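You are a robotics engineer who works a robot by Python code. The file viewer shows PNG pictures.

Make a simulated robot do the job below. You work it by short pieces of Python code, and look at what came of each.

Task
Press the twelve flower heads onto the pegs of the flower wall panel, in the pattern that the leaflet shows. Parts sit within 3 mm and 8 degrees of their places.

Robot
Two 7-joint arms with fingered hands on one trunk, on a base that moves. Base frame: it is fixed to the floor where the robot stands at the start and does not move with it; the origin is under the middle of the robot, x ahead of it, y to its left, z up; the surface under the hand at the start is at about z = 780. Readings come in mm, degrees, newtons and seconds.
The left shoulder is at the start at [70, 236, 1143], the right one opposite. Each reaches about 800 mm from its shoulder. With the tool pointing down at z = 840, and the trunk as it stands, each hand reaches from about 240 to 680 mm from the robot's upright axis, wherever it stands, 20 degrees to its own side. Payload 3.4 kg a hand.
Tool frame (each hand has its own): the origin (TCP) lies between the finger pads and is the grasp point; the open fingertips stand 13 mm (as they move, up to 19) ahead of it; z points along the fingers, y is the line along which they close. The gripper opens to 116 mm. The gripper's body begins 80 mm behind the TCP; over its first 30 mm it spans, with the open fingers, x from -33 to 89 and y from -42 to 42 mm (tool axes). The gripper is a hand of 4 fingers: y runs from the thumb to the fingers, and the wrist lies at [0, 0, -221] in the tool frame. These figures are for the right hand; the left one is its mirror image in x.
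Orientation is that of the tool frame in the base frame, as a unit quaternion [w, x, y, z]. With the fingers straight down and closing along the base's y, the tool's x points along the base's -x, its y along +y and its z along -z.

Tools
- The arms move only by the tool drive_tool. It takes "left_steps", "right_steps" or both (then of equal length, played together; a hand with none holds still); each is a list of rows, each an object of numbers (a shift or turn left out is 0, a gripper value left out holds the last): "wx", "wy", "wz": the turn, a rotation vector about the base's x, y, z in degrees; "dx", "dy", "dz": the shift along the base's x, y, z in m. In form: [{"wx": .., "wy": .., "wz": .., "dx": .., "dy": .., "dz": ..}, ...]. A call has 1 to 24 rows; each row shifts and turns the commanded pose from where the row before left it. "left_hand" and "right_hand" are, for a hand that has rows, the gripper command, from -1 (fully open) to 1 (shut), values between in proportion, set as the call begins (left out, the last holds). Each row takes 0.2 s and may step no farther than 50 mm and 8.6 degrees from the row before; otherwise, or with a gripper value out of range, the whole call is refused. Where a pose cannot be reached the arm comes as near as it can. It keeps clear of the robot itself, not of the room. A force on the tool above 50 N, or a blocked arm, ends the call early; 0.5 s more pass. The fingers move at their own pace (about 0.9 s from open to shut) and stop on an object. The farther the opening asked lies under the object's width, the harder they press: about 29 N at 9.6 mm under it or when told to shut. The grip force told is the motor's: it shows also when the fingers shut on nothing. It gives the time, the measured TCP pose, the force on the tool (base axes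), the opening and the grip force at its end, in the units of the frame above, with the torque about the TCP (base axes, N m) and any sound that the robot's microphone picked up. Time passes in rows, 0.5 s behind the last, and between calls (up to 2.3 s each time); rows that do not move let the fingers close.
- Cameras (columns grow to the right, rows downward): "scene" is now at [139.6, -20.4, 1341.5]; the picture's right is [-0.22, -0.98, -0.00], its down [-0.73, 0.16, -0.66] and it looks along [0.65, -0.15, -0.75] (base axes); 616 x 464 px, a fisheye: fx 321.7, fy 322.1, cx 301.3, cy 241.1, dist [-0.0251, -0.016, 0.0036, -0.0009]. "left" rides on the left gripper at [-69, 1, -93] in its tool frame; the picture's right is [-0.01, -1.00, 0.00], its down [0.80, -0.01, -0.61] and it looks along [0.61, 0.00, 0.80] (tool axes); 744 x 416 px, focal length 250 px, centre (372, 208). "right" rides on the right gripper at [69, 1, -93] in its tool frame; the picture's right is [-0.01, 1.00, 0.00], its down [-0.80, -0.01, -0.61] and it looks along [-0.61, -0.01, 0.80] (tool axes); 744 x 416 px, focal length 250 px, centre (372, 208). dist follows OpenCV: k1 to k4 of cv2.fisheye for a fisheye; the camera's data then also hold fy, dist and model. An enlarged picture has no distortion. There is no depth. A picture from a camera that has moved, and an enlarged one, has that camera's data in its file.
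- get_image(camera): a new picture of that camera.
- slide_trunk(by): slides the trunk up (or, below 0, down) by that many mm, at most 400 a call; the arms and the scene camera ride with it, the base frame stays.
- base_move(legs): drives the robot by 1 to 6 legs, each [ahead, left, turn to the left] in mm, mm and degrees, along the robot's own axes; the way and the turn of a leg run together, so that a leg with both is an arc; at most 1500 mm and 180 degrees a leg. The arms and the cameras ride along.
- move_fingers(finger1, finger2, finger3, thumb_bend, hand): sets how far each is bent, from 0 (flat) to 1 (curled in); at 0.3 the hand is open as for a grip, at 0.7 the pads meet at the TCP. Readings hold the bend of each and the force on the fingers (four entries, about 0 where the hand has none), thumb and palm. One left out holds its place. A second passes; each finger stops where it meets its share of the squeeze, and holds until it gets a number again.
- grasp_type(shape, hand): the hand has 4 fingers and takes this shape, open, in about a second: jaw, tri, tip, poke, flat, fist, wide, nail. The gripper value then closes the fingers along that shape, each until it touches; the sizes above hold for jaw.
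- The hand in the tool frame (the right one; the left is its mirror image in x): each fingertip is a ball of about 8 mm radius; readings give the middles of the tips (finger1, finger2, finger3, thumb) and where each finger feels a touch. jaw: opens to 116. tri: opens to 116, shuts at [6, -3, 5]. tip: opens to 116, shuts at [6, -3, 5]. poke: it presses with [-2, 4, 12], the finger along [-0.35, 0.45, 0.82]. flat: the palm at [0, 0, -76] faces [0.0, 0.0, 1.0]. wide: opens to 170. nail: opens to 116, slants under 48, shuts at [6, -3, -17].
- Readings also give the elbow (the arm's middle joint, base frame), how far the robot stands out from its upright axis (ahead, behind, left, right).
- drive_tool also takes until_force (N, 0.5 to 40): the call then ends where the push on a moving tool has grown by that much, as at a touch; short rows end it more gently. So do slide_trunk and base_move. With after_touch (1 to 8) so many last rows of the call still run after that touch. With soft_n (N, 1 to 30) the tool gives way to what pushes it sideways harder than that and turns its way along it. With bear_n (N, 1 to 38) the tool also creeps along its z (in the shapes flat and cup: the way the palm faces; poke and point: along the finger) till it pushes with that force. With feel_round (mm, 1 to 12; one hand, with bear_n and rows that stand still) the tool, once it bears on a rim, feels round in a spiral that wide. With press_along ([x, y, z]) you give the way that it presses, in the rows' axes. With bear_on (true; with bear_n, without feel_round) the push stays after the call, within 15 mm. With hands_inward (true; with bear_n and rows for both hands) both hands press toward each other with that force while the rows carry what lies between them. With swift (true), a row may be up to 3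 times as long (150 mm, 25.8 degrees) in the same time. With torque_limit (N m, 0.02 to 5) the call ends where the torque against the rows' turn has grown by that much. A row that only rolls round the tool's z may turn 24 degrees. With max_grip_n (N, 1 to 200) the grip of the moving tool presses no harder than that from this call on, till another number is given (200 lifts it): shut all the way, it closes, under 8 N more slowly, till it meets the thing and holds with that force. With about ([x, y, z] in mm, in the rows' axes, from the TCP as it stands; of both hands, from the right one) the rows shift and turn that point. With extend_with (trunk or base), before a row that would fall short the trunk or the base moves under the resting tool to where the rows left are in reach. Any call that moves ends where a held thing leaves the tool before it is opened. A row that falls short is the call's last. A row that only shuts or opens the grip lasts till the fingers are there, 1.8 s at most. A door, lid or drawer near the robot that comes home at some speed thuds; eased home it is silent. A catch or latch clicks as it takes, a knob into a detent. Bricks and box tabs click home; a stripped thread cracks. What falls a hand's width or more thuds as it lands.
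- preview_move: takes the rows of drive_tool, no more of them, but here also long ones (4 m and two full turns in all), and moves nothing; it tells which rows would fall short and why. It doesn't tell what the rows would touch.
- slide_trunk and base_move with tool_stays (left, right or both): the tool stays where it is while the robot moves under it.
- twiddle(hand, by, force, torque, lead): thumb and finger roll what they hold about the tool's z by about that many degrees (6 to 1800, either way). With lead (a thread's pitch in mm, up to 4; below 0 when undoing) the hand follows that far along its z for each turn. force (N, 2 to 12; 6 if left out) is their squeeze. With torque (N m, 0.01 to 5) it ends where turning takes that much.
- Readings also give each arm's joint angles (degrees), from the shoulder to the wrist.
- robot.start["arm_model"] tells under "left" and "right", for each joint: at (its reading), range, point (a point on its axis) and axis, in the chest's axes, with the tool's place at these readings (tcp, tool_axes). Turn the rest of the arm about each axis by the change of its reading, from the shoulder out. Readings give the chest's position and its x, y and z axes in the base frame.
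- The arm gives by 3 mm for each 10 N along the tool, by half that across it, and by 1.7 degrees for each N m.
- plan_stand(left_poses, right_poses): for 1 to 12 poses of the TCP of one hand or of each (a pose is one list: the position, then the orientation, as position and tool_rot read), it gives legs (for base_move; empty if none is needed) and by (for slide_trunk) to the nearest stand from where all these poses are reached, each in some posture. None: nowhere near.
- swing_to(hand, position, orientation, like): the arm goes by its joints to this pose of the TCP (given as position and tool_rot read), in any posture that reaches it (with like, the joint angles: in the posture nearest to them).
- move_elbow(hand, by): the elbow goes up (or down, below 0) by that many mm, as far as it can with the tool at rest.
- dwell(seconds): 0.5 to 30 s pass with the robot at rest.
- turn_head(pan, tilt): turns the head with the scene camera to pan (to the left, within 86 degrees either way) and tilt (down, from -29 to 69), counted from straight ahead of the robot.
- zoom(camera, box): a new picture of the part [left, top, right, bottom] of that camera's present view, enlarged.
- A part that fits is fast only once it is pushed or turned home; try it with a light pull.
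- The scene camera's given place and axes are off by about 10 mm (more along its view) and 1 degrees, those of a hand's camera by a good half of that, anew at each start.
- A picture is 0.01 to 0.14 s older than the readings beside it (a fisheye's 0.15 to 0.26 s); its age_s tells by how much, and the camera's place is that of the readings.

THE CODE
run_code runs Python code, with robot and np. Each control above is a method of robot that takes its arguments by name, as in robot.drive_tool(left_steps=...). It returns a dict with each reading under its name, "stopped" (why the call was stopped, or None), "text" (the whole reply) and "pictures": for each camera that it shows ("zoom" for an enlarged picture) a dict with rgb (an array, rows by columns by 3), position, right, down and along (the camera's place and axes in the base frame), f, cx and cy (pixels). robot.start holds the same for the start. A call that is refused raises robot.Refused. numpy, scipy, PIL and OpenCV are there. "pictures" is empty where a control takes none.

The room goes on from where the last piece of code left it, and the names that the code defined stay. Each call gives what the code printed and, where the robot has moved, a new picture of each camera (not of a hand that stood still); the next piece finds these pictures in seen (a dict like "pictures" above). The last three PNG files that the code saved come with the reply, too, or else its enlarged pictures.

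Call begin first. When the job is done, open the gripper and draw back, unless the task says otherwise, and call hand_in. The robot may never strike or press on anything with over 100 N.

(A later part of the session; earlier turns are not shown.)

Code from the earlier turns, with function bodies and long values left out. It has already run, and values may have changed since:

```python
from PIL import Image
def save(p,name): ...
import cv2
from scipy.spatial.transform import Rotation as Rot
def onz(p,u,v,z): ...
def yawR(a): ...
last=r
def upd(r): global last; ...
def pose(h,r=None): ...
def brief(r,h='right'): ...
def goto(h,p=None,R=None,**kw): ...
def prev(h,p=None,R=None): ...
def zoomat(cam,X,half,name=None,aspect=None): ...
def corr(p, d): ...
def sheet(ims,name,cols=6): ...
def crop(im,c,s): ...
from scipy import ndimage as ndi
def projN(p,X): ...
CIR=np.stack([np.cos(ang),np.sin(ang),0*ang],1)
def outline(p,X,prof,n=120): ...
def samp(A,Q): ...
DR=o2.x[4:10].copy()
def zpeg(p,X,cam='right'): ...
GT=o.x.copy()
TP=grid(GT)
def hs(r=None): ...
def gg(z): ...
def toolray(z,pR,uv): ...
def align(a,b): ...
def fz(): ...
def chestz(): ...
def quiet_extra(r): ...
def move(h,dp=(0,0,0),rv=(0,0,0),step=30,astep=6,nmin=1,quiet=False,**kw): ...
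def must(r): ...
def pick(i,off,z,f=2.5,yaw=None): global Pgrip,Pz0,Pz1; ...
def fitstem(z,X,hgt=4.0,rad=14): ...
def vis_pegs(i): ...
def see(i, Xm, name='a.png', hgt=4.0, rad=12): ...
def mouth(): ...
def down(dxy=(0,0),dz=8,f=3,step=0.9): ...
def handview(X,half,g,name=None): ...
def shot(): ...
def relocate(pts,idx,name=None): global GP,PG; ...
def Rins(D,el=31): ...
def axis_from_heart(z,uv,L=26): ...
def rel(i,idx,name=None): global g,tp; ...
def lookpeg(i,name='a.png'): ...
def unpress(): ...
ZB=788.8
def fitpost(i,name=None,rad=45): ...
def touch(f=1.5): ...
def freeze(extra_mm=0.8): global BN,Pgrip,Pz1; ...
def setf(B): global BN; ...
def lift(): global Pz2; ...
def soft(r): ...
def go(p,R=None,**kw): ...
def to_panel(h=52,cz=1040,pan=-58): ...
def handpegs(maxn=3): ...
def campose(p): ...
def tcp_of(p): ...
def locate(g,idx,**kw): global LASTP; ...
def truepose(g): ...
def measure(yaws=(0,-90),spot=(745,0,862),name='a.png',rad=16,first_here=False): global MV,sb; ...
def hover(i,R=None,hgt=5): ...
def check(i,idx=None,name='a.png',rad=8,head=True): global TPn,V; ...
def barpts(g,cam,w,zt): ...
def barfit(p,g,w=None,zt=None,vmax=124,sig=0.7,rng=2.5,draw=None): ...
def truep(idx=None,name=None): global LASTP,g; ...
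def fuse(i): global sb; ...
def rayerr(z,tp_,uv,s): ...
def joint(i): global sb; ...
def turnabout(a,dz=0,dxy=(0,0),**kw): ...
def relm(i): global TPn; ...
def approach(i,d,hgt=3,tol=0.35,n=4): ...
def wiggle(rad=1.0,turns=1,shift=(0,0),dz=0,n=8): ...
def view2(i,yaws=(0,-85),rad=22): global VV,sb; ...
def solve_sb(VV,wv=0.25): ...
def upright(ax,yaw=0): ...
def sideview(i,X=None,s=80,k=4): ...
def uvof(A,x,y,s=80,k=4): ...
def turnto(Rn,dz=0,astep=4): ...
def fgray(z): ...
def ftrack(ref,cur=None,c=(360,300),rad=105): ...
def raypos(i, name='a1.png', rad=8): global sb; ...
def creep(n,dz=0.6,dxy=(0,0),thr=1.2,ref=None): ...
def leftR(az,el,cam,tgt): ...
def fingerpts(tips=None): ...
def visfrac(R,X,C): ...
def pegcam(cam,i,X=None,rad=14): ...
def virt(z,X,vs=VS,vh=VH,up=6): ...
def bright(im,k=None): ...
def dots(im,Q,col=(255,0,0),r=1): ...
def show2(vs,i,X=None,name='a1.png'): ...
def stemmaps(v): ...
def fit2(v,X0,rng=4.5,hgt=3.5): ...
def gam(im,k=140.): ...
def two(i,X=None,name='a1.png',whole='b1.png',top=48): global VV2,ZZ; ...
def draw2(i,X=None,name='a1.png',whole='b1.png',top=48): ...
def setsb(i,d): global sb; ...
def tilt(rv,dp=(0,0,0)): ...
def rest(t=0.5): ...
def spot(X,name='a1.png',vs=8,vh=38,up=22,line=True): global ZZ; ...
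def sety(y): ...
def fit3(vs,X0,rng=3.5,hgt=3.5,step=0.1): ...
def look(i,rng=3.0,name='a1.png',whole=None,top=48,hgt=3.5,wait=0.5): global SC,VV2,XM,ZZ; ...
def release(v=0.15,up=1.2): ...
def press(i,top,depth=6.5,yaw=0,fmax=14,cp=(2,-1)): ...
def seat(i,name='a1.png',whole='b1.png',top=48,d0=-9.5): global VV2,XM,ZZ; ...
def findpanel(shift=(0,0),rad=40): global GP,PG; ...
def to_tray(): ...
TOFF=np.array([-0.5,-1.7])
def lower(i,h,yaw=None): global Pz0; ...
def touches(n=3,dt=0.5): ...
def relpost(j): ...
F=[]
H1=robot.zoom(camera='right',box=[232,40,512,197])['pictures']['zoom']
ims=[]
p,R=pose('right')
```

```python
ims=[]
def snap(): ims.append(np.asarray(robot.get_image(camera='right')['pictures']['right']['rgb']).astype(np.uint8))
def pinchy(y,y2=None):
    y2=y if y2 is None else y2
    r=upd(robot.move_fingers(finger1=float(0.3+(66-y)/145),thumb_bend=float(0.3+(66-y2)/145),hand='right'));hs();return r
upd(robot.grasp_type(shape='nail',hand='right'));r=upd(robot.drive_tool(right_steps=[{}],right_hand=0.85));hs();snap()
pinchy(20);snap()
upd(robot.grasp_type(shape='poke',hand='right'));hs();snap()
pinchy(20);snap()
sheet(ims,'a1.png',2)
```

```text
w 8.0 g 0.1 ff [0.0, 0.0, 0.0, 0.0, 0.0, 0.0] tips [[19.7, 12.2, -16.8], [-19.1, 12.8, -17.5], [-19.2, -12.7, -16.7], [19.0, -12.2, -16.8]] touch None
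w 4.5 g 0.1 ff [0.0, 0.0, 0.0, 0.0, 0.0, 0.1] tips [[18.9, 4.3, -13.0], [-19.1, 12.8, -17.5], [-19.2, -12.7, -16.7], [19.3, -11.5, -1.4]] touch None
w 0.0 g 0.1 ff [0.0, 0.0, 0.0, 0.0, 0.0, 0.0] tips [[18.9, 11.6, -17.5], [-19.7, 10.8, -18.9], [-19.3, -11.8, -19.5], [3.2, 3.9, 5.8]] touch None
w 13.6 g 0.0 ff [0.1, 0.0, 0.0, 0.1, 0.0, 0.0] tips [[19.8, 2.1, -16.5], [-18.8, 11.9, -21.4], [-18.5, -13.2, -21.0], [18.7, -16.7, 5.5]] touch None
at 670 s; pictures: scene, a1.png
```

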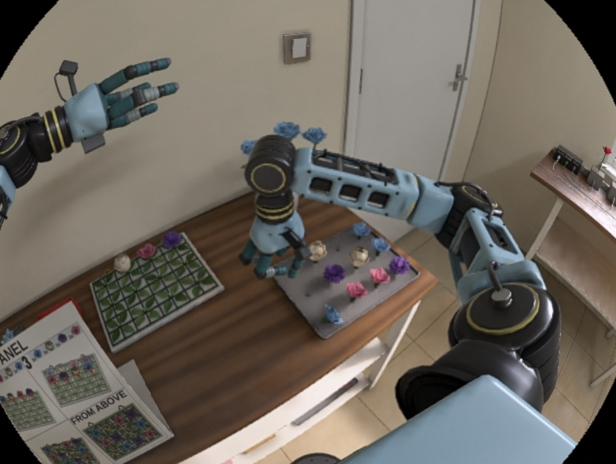

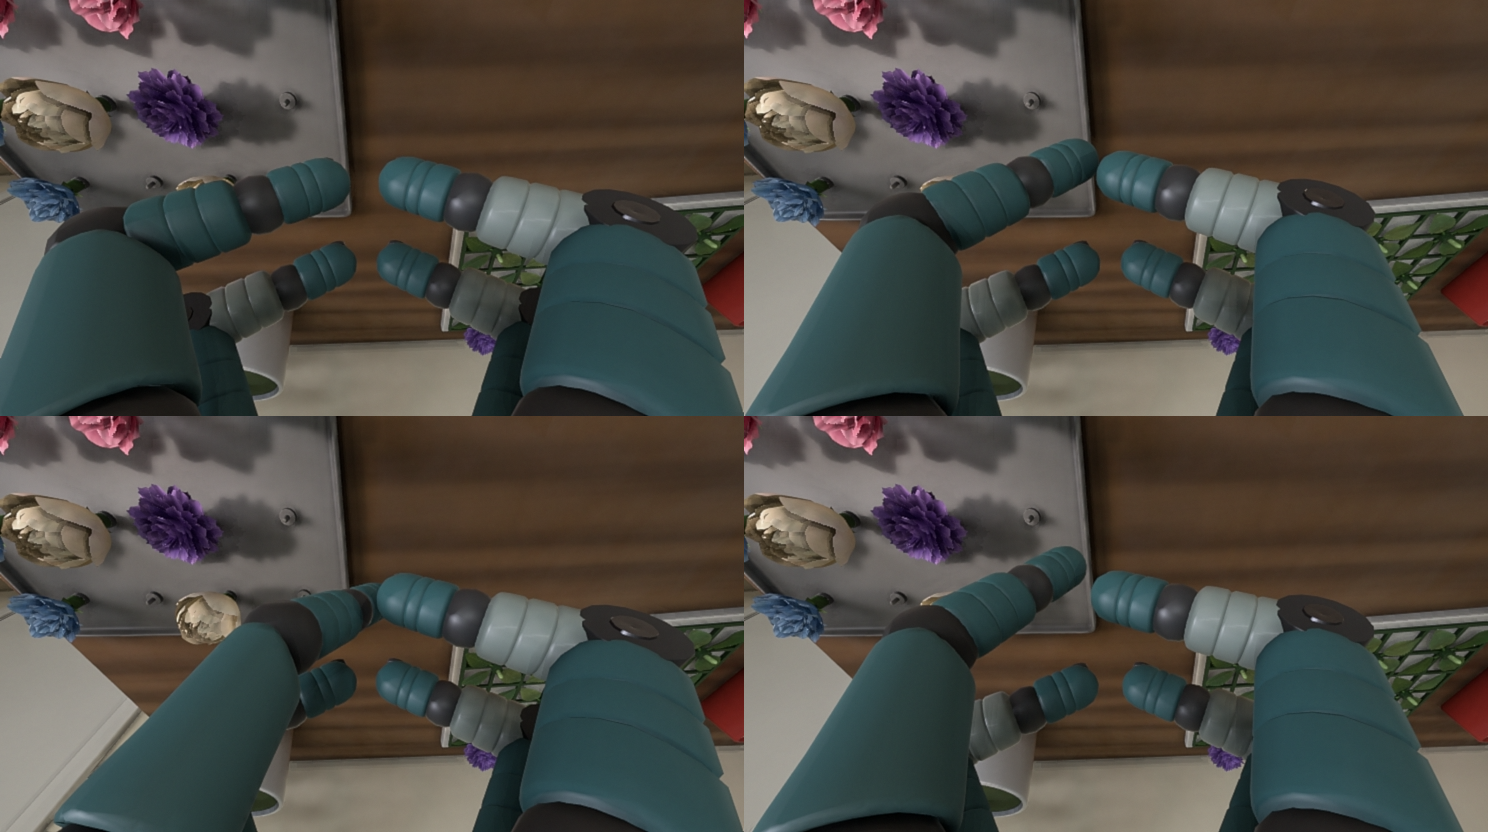

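```python
ims=[]
pinchy(45);pinchy(45);snap();pinchy(21);snap();pinchy(13.3);snap()
z=robot.get_image(camera='right')['pictures']['right'];ZF=z
sheet(ims,'a1.png',2);print(last['right_bend'])
```

```text
w 56.8 g 0.1 ff [0.0, 0.0, 0.1, 0.0, 0.1, 0.0] tips [[19.1, 24.9, -3.0], [-18.8, 11.9, -21.4], [-18.5, -13.2, -21.0], [19.1, -46.2, 5.3]] touch None
w 68.5 g 0.0 ff [0.0, 0.0, 0.1, 0.1, 0.0, 0.0] tips [[18.5, 37.8, 1.8], [-18.8, 11.9, -21.4], [-18.5, -13.2, -21.0], [19.1, -46.2, 5.3]] touch None
w 30.3 g 0.2 ff [0.0, 0.0, 0.0, 0.1, 0.0, 0.0] tips [[18.1, 23.7, 4.4], [-18.8, 11.9, -21.4], [-18.5, -13.2, -21.0], [19.2, -20.7, 4.8]] touch None
w 12.9 g 0.0 ff [0.1, 0.0, 0.0, 0.0, 0.0, 0.0] tips [[18.9, 14.1, 5.1], [-18.8, 11.9, -21.4], [-18.5, -13.2, -21.0], [19.4, -13.5, 5.1]] touch None
[0.66, 0.73, 0.73, 0.67]
at 675 s; pictures: scene, a1.png
```

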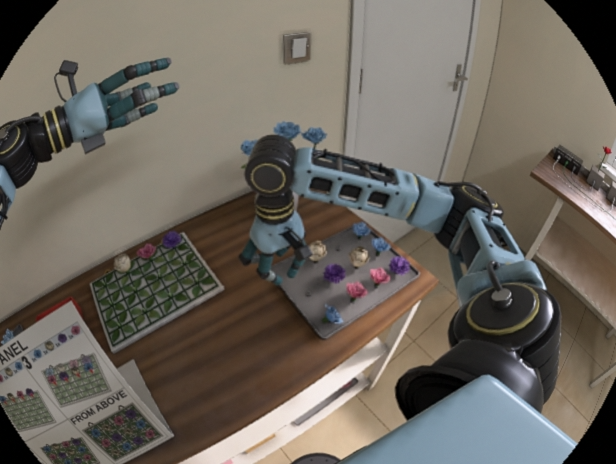

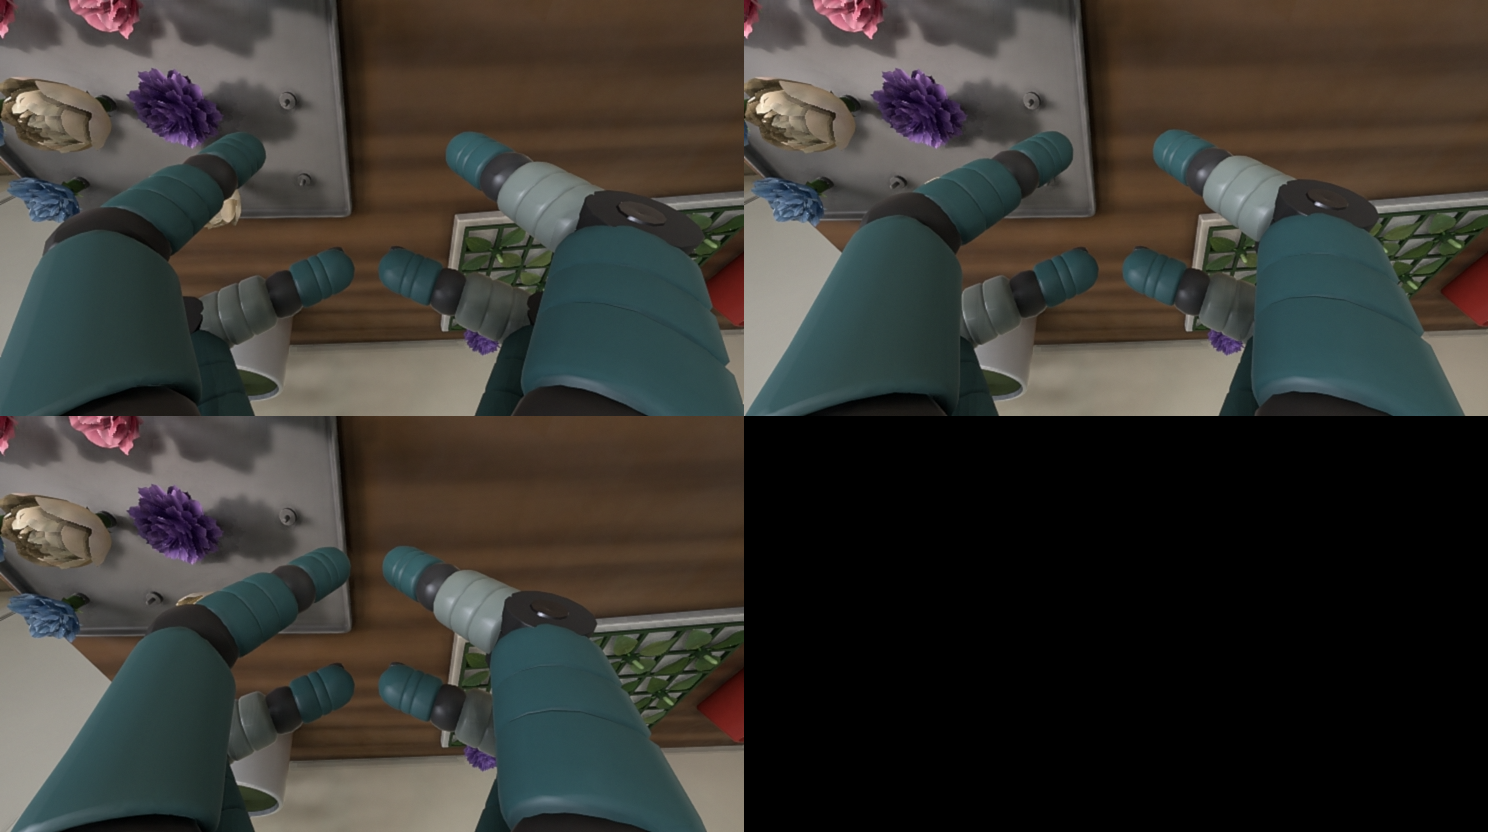

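```python
c=corr(ZF,DR);tp=tcp_of(ZF)
for nm,uv,x in (('th tip',(330,151),19),('th DIP',(291,168),19),('th PIP',(192,218),19),('f1 tip',(402,150),19),('f1 DIP',(433,170),19),('f1 PIP',(545,198),29),('f3 tip',(337,270),-19),('f3 DIP',(284,291),-19)):
    o_,d_=toolray(c,tp,uv);print(nm,(o_+d_*(x-o_[0])/d_[0]).round(1))
pinchy(23)
def fitpost(i,name=None,rad=45,X=None):
    p=robot.get_image(camera='right')['pictures']['right'];X=TP[i].copy() if X is None else np.array(X,float);X[2]=ZB
    z=zpeg(p,X);c=corr(z,DR);Q,N=outline(c,X,[(5.85,0),(5.85,-0.01)])
    I=np.log(np.asarray(z['rgb']).astype(np.float32).mean(-1)+15)
    gx=ndi.gaussian_filter(I,1.2,order=(0,1));gy=ndi.gaussian_filter(I,1.2,order=(1,0))
    def sc(offs):
        QQ=Q[None]+offs[:,None]-0.5
        return np.tanh(-(samp(gx,QQ)*N[None,:,0]+samp(gy,QQ)*N[None,:,1])/0.04).mean(1)
    a=np.arange(-rad,rad+.1,1.);offs=np.stack(np.meshgrid(a,a),-1).reshape(-1,2);s=np.concatenate([sc(offs[k:k+20000]) for k in range(0,len(offs),20000)]);o=offs[s.argmax()]
    if name:
        im=np.asarray(z['rgb']).astype(np.uint8).copy()
        for q in (Q+o)[::3]: cv2.circle(im,(int(q[0]),int(q[1])),1,(255,0,0),-1)
        Image.fromarray(crop(im,Q.mean(0)+o,110)).save(name)
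    return onz(c,*(projN(c,X)+o),ZB)-X,round(float(s.max()),2)
r=must(goto('right',[575,-215,900],yawR(GT[3]),quiet=True));rest()
P=robot.get_image(camera='right')['pictures']['right'];c=corr(P,DR);im=np.asarray(P['rgb']).astype(np.uint8).copy()
dots(im,projN(c,TP+[0,0,3.8]),r=2);Image.fromarray(cv2.resize(im,None,fx=2,fy=2)).save('a1.png')
```

```text
th tip [ 19.  -13.2   5.5]
th DIP [ 19.  -24.8  -7.5]
th PIP [ 19.  -43.7 -33.6]
f1 tip [19.  14.1  5.3]
f1 DIP [ 19.   22.7 -10.5]
f1 PIP [ 29.   38.4 -41.2]
f3 tip [-19.  -11.6 -20.4]
f3 DIP [-19.  -29.9 -29.5]
w 32.1 g 0.0 ff [0.0, 0.0, 0.1, 0.1, 0.0, 0.1] tips [[18.7, 22.9, 5.0], [-18.8, 11.9, -21.4], [-18.5, -13.2, -21.0], [19.0, -23.8, 5.0]] touch None
at 678 s; pictures: scene, right, a1.png
```

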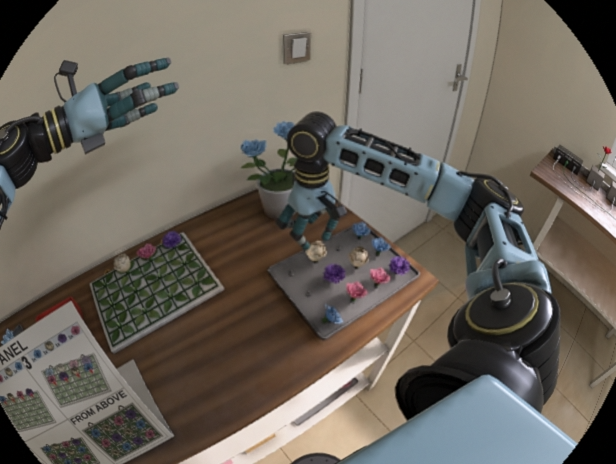

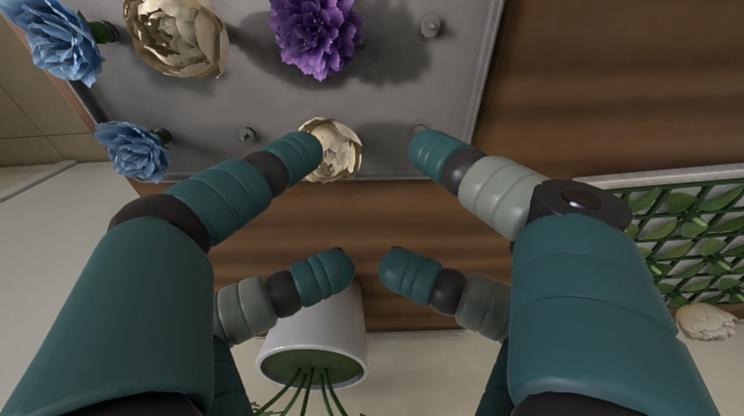

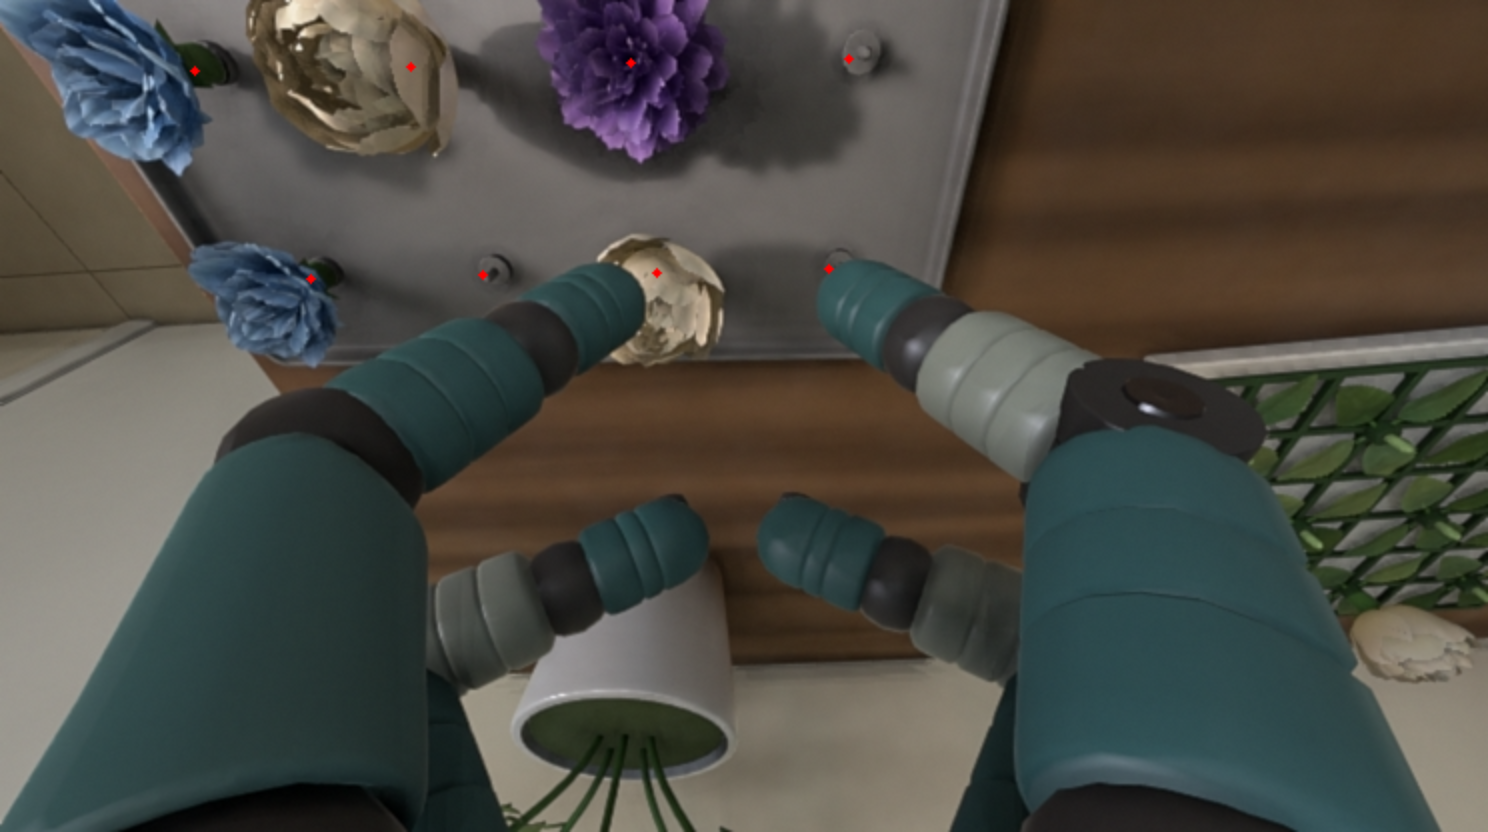

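```python
def fittray(idx,shift=(0,0),rad=30):
    global TP,GT,TOFF
    A=[];B=[]
    for j in idx:
        o,s=fitpost(j,X=TP[j]+[shift[0],shift[1],0],rad=rad);print('post',j,o[:2]+shift,s)
        if s>0.7:A.append(TP[j][:2]);B.append(TP[j][:2]+o[:2]+shift)
    A=np.array(A);B=np.array(B);a=A-A.mean(0);b=B-B.mean(0);th=np.arctan2((a[:,0]*b[:,1]-a[:,1]*b[:,0]).sum(),(a*b).sum()) if len(A)>1 else 0
    M=np.array([[np.cos(th),-np.sin(th)],[np.sin(th),np.cos(th)]]);TP=TP.copy();TP[:,:2]=(TP[:,:2]-A.mean(0))@M.T+B.mean(0);GT=np.array(GT,float);GT[3]+=np.degrees(th);TOFF=np.zeros(2);print('tray turned',np.degrees(th),'shift',B.mean(0)-A.mean(0))
fittray([4,2],(-2.5,4.5),rad=45)
Rg=yawR(-95);t=np.array([450,-160,852.])-Rg.apply([19,0,0])
print(prev('right',t,Rg)[:200])
r=must(goto('right',[520,-170,895],yawR(-50),quiet=True,astep=8));r=must(goto('right',t,Rg,astep=8));rest();print(r['right_joint angles'],r['right_elbow'])
H2=corr(zoomat('right',[450,-160,795],75),DR);save(H2,'a1.png');print(tcp_of(robot.get_image(camera='right')['pictures']['right'])[0])
```

```text
post 4 [-1.01  4.02] 0.92
post 2 [-1.33  4.97] 0.85
tray turned 0.012575069104287356 shift [-1.17  4.49]
every row is in reach
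right fingertips at the last pose, as now bent (base frame): [[473.0, -163.0, 848.0], [458.0, -200.0, 874.0], [433.0, -198.0, 874.0], [425.0, -159.0, 848.0]]
right pos [ 448.5 -180.6  853. ] rot [ -0.13   0.26 -95.11] F [-1.1, 0.0, -0.4] w 32.9 g 0.1 stop None
[31.8, 92.3, -46.6, 130.2, 81.8, -77.5, 46.9] [207.8, -354.2, 1148.3]
[ 448.25 -179.95  851.94]
at 682 s; pictures: scene, right, a1.png
```

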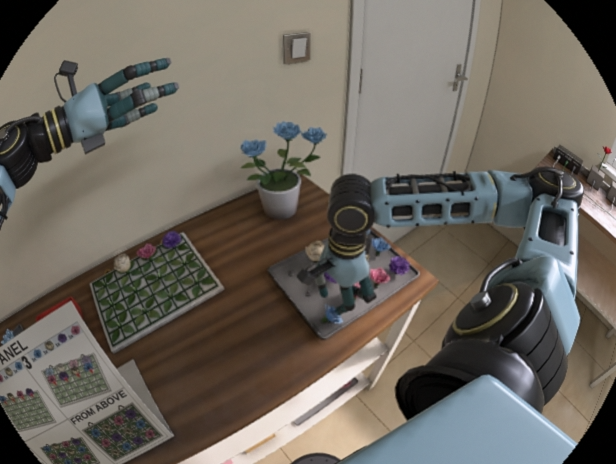

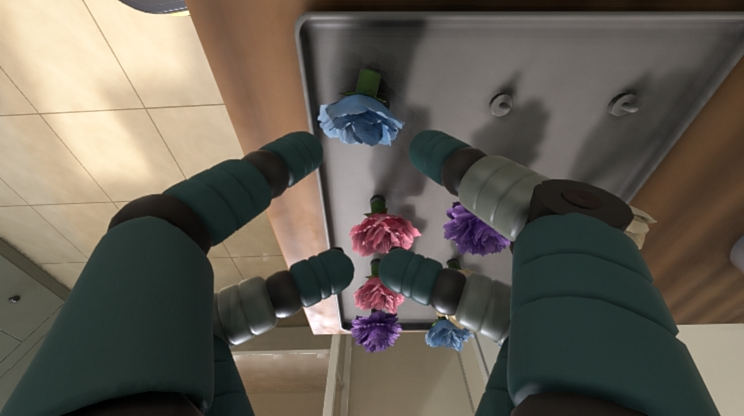

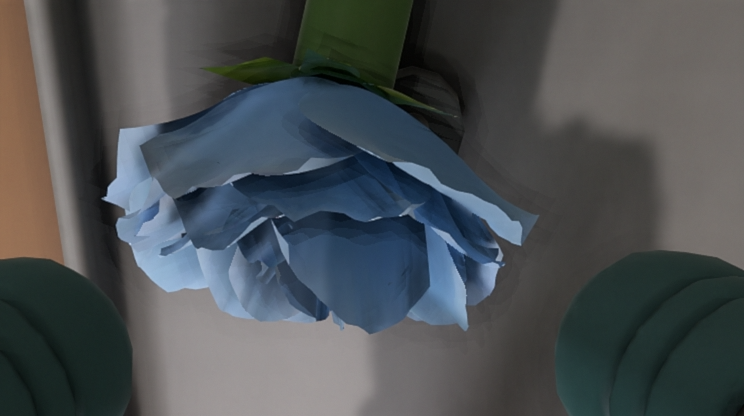

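```python
H2=corr(robot.zoom(camera='right',box=[300,50,430,123])['pictures']['zoom'],DR);H1c=corr(H1,DR)
def cylpts(m,a,L=10,r=5.25,n=48):
    a=np.array(a,float)/np.linalg.norm(a);u=np.cross(a,[1,0.13,0.07]);u/=np.linalg.norm(u);w=np.cross(a,u);t=np.linspace(0,2*np.pi,n,endpoint=False);C=np.cos(t)[:,None]*u+np.sin(t)[:,None]*w
    return np.concatenate([m+C*(r-0.25),m+C*r+0.4*a,m+C*r+a*L])
def cylout(c,m,a,L=8,r=5.25,n=140):
    H=cv2.convexHull(projN(c,cylpts(m,a,30,r)).astype(np.float32))[:,0].astype(float)
    H=np.vstack([H,H[:1]]);s=np.r_[0,np.cumsum(np.linalg.norm(np.diff(H,axis=0),axis=1))];t=np.linspace(0,s[-1],n*2,endpoint=False)
    Q=np.stack([np.interp(t,s,H[:,0]),np.interp(t,s,H[:,1])],1);Tn=np.roll(Q,-1,0)-np.roll(Q,1,0);N=np.stack([Tn[:,1],-Tn[:,0]],1);N/=np.linalg.norm(N,axis=1)[:,None]
    if ((Q-Q.mean(0))*N).sum()<0:N=-N
    u0=projN(c,m);u1=projN(c,m+np.array(a)/np.linalg.norm(a)*L);k=(Q-u1)@(u1-u0)<0
    return Q[k],N[k]
def greenmap(c,sig):
    A=np.asarray(c['rgb']).astype(np.float32);A=ndi.gaussian_filter(A,(1,1,0));G=np.clip((A[...,1]-A[...,2])/(A[...,1]+6)/0.35,0,1)*np.clip((A[...,1]-A[...,0])/(A[...,1]+6)/0.12,0,1)
    return ndi.gaussian_filter(G,sig,order=(0,1))*sig*2.5,ndi.gaussian_filter(G,sig,order=(1,0))*sig*2.5
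def ang2(az,el): return np.array([np.cos(np.radians(el))*np.cos(np.radians(az)),np.cos(np.radians(el))*np.sin(np.radians(az)),np.sin(np.radians(el))])
from scipy.optimize import minimize
def cylscore(cs,gs,m,a,L):
    out=[]
    for c,(gx,gy) in zip(cs,gs):
        Q,N=cylout(c,m,a,L);q=[Q[:,1]-.5,Q[:,0]-.5];out.append(-(ndi.map_coordinates(gx,q,order=1)*N[:,0]+ndi.map_coordinates(gy,q,order=1)*N[:,1]).mean())
    return np.array(out)
m0=onz(H2,*projN(H2,onz(corr(seen['right'],DR),369,72,789)),789);print(m0)
x=np.r_[m0,-100,35]
for sig in (10,5,2):
    gs=[greenmap(H1c,sig*0.5),greenmap(H2,sig)]
    o=minimize(lambda v:-cylscore([H1c,H2],gs,v[:3],ang2(v[3],v[4]),7).sum(),x,method='Nelder-Mead',options=dict(initial_simplex=x+np.vstack([np.zeros(5),np.diag([1,1,1,5,5])])*sig/4,xatol=0.02,fatol=1e-4,maxiter=900));x=o.x
    print(x,cylscore([H1c,H2],gs,x[:3],ang2(x[3],x[4]),7))
ims=[]
for c in (H1c,H2):
    im=gam(c['rgb'],130.);dots(im,cylout(c,x[:3],ang2(x[3],x[4]),9)[0][::2]);dots(im,projN(c,x[:3]+np.arange(0,38,3)[:,None]*ang2(x[3],x[4])),(255,255,0));ims.append(im)
sheet(ims,'a1.png',2)
```

```text
[ 452.96 -143.64  789.  ]
[ 453.32 -145.76  787.21 -112.82   43.94] [0.92 0.94]
[ 453.48 -145.45  787.   -113.02   38.29] [0.8  0.84]
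[ 453.29 -145.37  786.79 -111.32   38.05] [0.48 0.54]
at 682 s; pictures: a1.png
```

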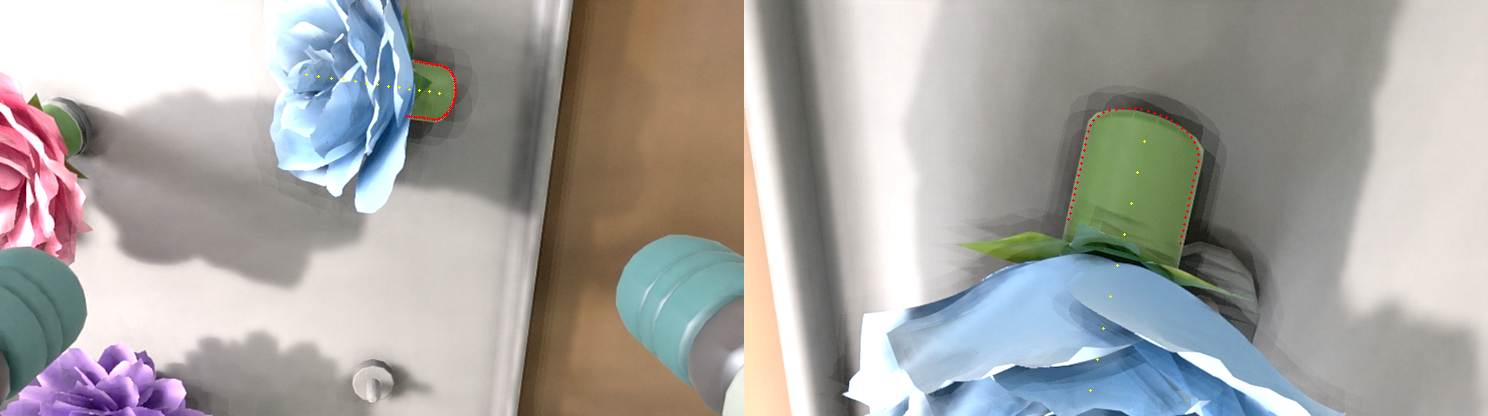

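```python
PIN=np.array([19.,0.3,5.2])
ML=x[:3].copy();AL=ang2(x[3],x[4]);Rg=yawR(x[3]);rad_=ang2(x[3],x[4]-90)
pin=ML+7*AL+[0,0,1.0]
def pinto(p,R=None,**kw):
    R=R or pose('right')[1];return goto('right',np.array(p)-R.apply(PIN),R,**kw)
pinchy(21)
must(pinto(pin-45*rad_,Rg,step=10,quiet=True));must(pinto(pin-13*rad_,Rg,step=5,until_force=2.5,quiet=True));rest();hs()
def sockfit(m0,a,box=None,L=7,free_axis=False,name='a1.png',r=5.4):
    # socket in the hand camera; moves m0 across the ray only
    p=robot.get_image(camera='right')['pictures']['right'];u=projN(corr(p,DR),m0+4*a)
    z=robot.zoom(camera='right',box=[float(u[0]-62),float(max(u[1]-35,0)),float(u[0]+62),float(max(u[1]-35,0)+69.3)])['pictures']['zoom'];c=corr(z,DR)
    v=np.zeros(2);f=lambda v:m0+v[0]*c['right']+v[1]*c['down']
    for sig in (14,6,2.5):
        gs=[greenmap(c,sig)];o=minimize(lambda v:-cylscore([c],gs,f(v),a,L).sum(),v,method='Nelder-Mead',options=dict(initial_simplex=v+np.vstack([np.zeros(2),np.eye(2)])*sig/6,xatol=0.01,fatol=1e-4));v=o.x
    im=gam(c['rgb'],130.);dots(im,cylout(c,f(v),a,L+2)[0][::2]);Image.fromarray(im).save(name);print('socket fit',v.round(2),-o.fun);return c,projN(c,f(v)),tcp_of(p)
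c,u,tp=sockfit(ML,AL);m=onz(c,*u,ML[2]);print('mouth',m,'was',ML,'pinch now',tp[0]+tp[1].apply(PIN))
dp=m+7*AL+[0,0,1.0]-(tp[0]+tp[1].apply(PIN));print(dp,13*rad_)
```

```text
w 27.2 g 0.0 ff [0.0, 0.0, 0.0, 0.0, 0.1, 0.0] tips [[17.9, 21.2, 5.8], [-18.8, 11.9, -21.4], [-18.5, -13.2, -21.0], [19.2, -20.7, 5.2]] touch None
w 27.1 g 0.1 ff [0.0, 0.1, 0.0, 0.0, 0.1, 0.1] tips [[17.9, 21.2, 5.8], [-18.8, 11.9, -21.4], [-18.5, -13.2, -21.0], [19.2, -20.7, 5.2]] touch None
socket fit [-0.6  -0.42] 0.6561629881139677
mouth [ 452.91 -144.74  786.79] was [ 453.29 -145.37  786.79] pinch now [ 454.79 -142.1   801.58]
[-3.88 -7.77 -9.48] [ -2.91  -7.46 -10.24]
at 687 s; pictures: scene, right, a1.png
```

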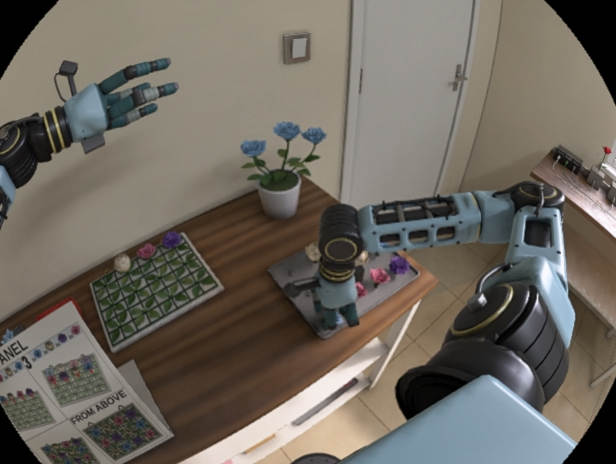

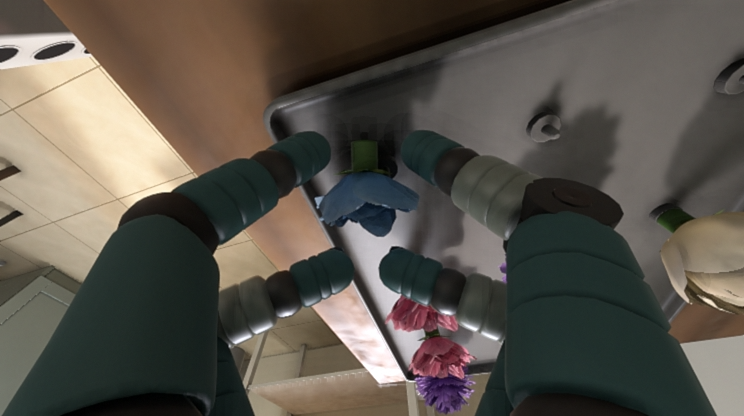

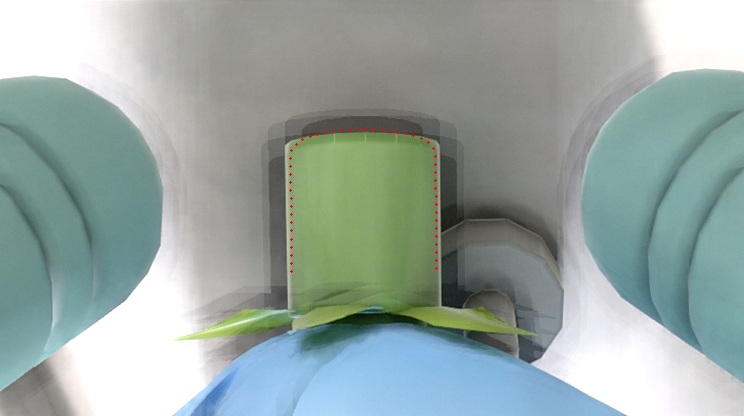

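```python
hz=ang2(x[3],0);goal=m+3.0*hz;goal[2]=794.3
dp=goal-(tp[0]+tp[1].apply(PIN));print(dp)
r=move('right',dp,step=2,until_force=2.5);hs();F=[fz()]
r=upd(robot.drive_tool(right_steps=[{}],max_grip_n=13));hs()
r=pinchy(15);F.append(fz());r=pinchy(10);F.append(fz());r=rest(0.6);hs();print(r['right_mean force'])
sheet([gg(z) for z in F],'a1.png',3)
```

```text
[-2.97 -5.43 -7.28]
right pos [ 444.7 -167.3  801.4] rot [   0.27    0.13 -111.03] F [-0.2, 0.2, 0.2] w 27.1 g 0.0 stop None
w 27.1 g 0.0 ff [0.0, 0.0, 0.0, 0.0, 0.0, 0.0] tips [[17.9, 21.2, 5.8], [-18.8, 11.9, -21.4], [-18.5, -13.2, -21.0], [19.2, -20.7, 5.2]] touch None
w 27.1 g 0.0 ff [0.0, 0.0, 0.0, 0.1, 0.0, 0.0] tips [[17.9, 21.2, 5.8], [-18.8, 11.9, -21.4], [-18.5, -13.2, -21.0], [19.2, -20.7, 5.2]] touch None
w 15.8 g 0.1 ff [0.1, 0.1, 0.0, 0.1, 0.0, 0.0] tips [[19.1, 15.6, 4.8], [-18.8, 11.9, -21.4], [-18.5, -13.2, -21.0], [19.2, -14.9, 5.4]] touch None
w 6.7 g 2.3 ff [1.7, 0.1, 0.0, 0.1, 1.4, 0.0] tips [[19.3, 9.6, 4.1], [-18.8, 11.9, -21.4], [-18.5, -13.2, -21.0], [18.0, -10.8, 5.8]] touch [[14.7, 7.0, 11.8], None, None, [17.5, -4.8, 7.1]]
w 7.6 g 0.4 ff [0.4, 0.1, 0.1, 0.0, 0.2, 0.0] tips [[19.2, 11.7, 5.6], [-18.8, 11.9, -21.4], [-18.5, -13.2, -21.0], [20.3, -11.0, 4.4]] touch [[17.9, 5.2, 7.2], None, None, None]
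[-0.3, -0.1, 0.94]
at 691 s; pictures: scene, right, a1.png
```

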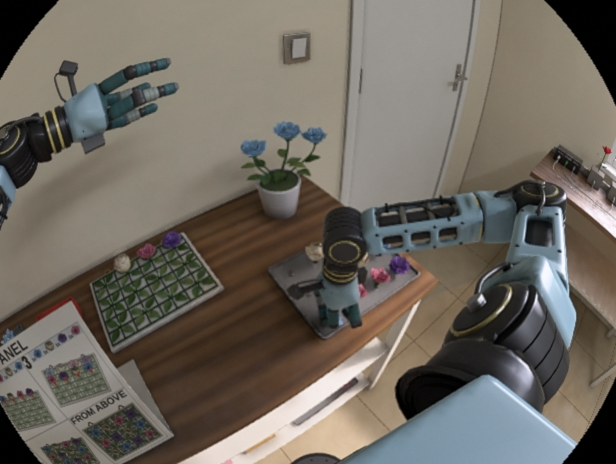

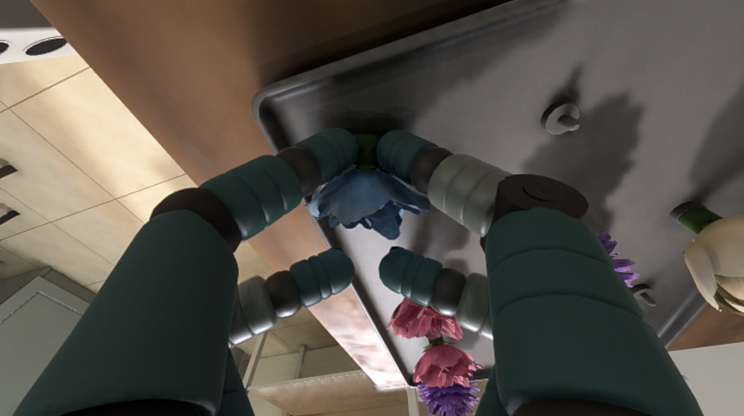

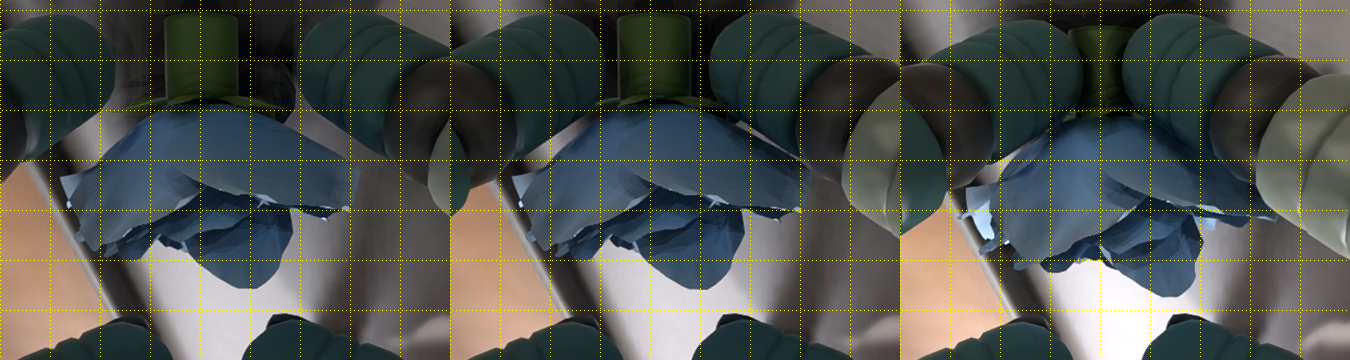

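```python
r=upd(robot.drive_tool(right_steps=[{}],max_grip_n=15));pinchy(19)
must(move('right',-9*rad_,step=3,quiet=True));rest()
c,u,tp=sockfit(ML+2*hz,AL);m=onz(c,*u,ML[2]);print('mouth',m,'was',ML,'pinch now',tp[0]+tp[1].apply(PIN),'reading',pose('right')[0]+pose('right')[1].apply(PIN))
HA=c;print(fitpost(4),TP[8])
```

```text
w 25.2 g 0.2 ff [0.0, 0.1, 0.1, 0.0, 0.0, 0.0] tips [[18.2, 20.6, 5.1], [-18.8, 11.9, -21.4], [-18.5, -13.2, -21.0], [18.9, -19.3, 4.1]] touch None
socket fit [-1.96  1.46] 0.40974467943843096
mouth [ 450.15 -147.91  786.79] was [ 453.29 -145.37  786.79] pinch now [ 453.04 -144.45  803.59] reading [ 453.83 -144.16  803.18]
(array([-0.89, -1.16,  0.  ]), 0.62) [ 455.88 -160.84  785.04]
at 695 s; pictures: scene, right, a1.png
```

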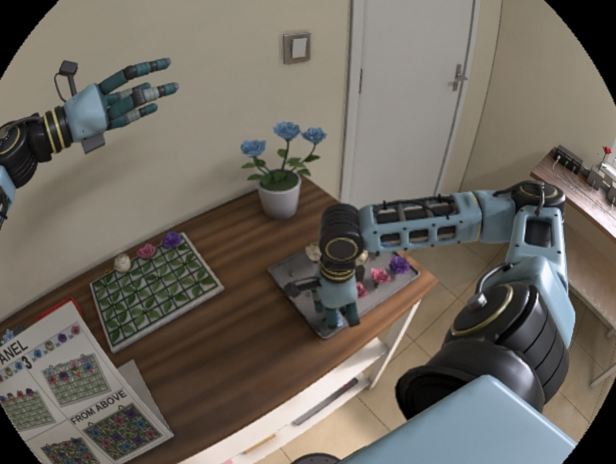

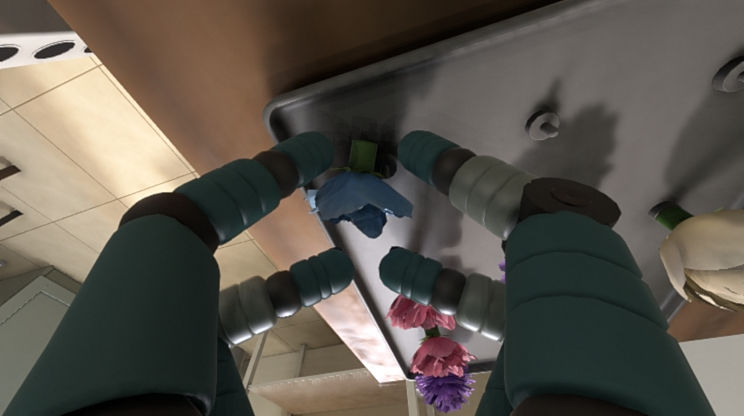

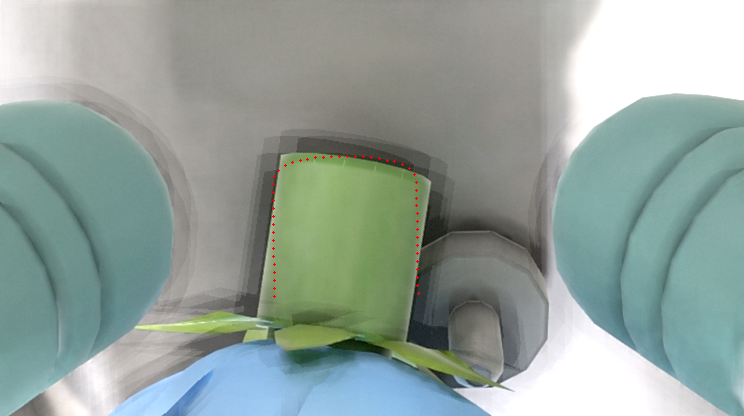

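```python
RS=5.5
def cylout(c,m,a,L=8,r=None,n=140):
    H=cv2.convexHull(projN(c,cylpts(m,a,30,r or RS)).astype(np.float32))[:,0].astype(float)
    H=np.vstack([H,H[:1]]);s=np.r_[0,np.cumsum(np.linalg.norm(np.diff(H,axis=0),axis=1))];t=np.linspace(0,s[-1],n*2,endpoint=False)
    Q=np.stack([np.interp(t,s,H[:,0]),np.interp(t,s,H[:,1])],1);Tn=np.roll(Q,-1,0)-np.roll(Q,1,0);N=np.stack([Tn[:,1],-Tn[:,0]],1);N/=np.linalg.norm(N,axis=1)[:,None]
    if ((Q-Q.mean(0))*N).sum()<0:N=-N
    u0=projN(c,m);u1=projN(c,m+np.array(a)/np.linalg.norm(a)*L);k=(Q-u1)@(u1-u0)<0
    return Q[k],N[k]
v=np.r_[m[:2],-120,38]
for sig in (10,4,2):
    gs=[greenmap(HA,sig)];o=minimize(lambda v:-cylscore([HA],gs,np.r_[v[:2],ML[2]],ang2(v[2],v[3]),9).sum(),v,method='Nelder-Mead',options=dict(initial_simplex=v+np.vstack([np.zeros(4),np.diag([1,1,5,5])])*sig/6,xatol=0.02,fatol=1e-4));v=o.x
print(v,-o.fun);ML=np.r_[v[:2],ML[2]];AZ=v[2];AL=ang2(AZ,38);post=onz(HA,468,319,ZB);print('post',post)
im=gam(HA['rgb'],130.);dots(im,cylout(HA,ML,ang2(v[2],v[3]),11)[0][::2]);dots(im,projN(HA,post+5.9*CIR),(0,0,255));Image.fromarray(im).save('a1.png')
lat=ang2(AZ+90,0);upb=-ang2(AZ,38-90);print('post along/lat',(post-ML)@ang2(AZ,0),(post-ML)@lat)
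def postdist(X):
    rr=np.linalg.norm((X-post)[:2]);return min(np.hypot(max(rr-5.9,0),max(X[2]-ZB,0)),np.hypot(rr,max(X[2]-(ZB+5.5),0))-1.6)
for h0 in (4,5.5,7,8):
    for roll in (0,10,20,30):
        for dl in np.arange(0,6,0.25):
            n=np.cos(np.radians(roll))*lat+np.sin(np.radians(roll))*upb;w=np.cross(n,AL);w*=np.sign(w[2]);cpt=ML+h0*AL+dl*w;yy=np.sqrt(12.5**2-dl**2)
            if postdist(cpt+yy*n)>7.3 and (cpt-yy*n)[2]>783+7.3: print(h0,roll,'offset',dl);break
```

```text
[ 450.98 -147.65 -121.71   31.77] 0.6231640869442188
post [ 454.73 -161.41  788.8 ]
post along/lat 9.735805696380238 10.426965432945488
4 10 offset 4.75
4 20 offset 5.75
5.5 10 offset 4.5
5.5 20 offset 4.5
7 10 offset 5.25
7 20 offset 3.5
7 30 offset 5.5
8 20 offset 4.0
8 30 offset 4.75
at 695 s; pictures: a1.png
```

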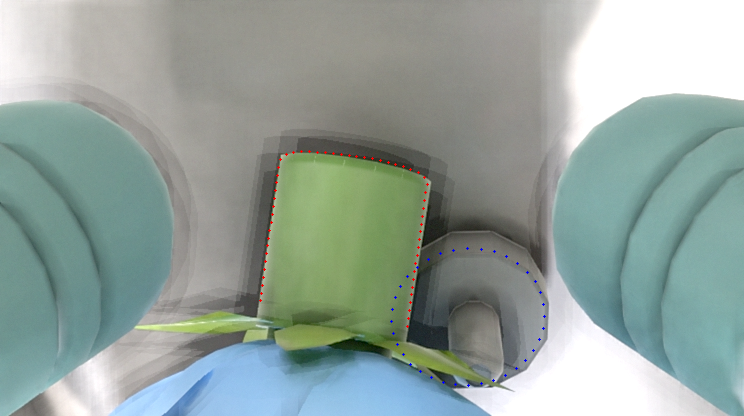

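```python
AL=ang2(AZ,36);hz=ang2(AZ,0)
must(move('right',-35*rad_,step=7,quiet=True));must(move('right',(0,0,35),step=12,quiet=True))
upd(robot.grasp_type(shape='jaw',hand='right'));r=upd(robot.drive_tool(right_steps=[{}],right_hand=0.47,max_grip_n=10));hs()
Rc=Rot.from_rotvec(-20*lat,degrees=True)*yawR(AZ+90);print(Rc.apply([0,1,0]),Rc.apply([0,0,1]),hz)
cen=ML+26.4*AL+[0,0,1.5];tcp=cen-Rc.apply([0,0,5])
must(goto('right',tcp-Rc.apply([0,0,55]),Rc,step=12,astep=7,quiet=True));rest()
must(goto('right',tcp-Rc.apply([0,0,28]),Rc,step=6,until_force=2.5,quiet=True));rest();brief(last)
z=fz();c=corr(z,DR);im=gam(z['rgb'],150.)
for s1 in(-1,1):
    for s2 in(-1,1): dots(im,[projN(c,cen+Rc.apply([19*s1,22*s2,0])),projN(c,cen+Rc.apply([19*s1,14.4*s2,0]))],r=3)
Image.fromarray(im).save('a1.png');spot(ML,name='b1.png',line=False,vs=6,vh=50,up=20)
```

```text
w 30.0 g 0.0 ff [0.0, 0.0, 0.0, 0.1, 0.0, 0.0] tips [[19.3, 24.4, 4.6], [-19.4, 23.6, 4.9], [-18.4, -23.9, 5.0], [18.6, -23.2, 4.5]] touch None
[ 0.49  0.8  -0.34] [-0.18 -0.29 -0.94] [-0.53 -0.85  0.  ]
right pos [ 444.1 -157.9  834.3] rot [-19.36   5.37 -31.14] F [-0.2, 0.8, 0.4] w 30.2 g 0.0 stop None
at 706 s; pictures: scene, right, a1.png, b1.png
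```

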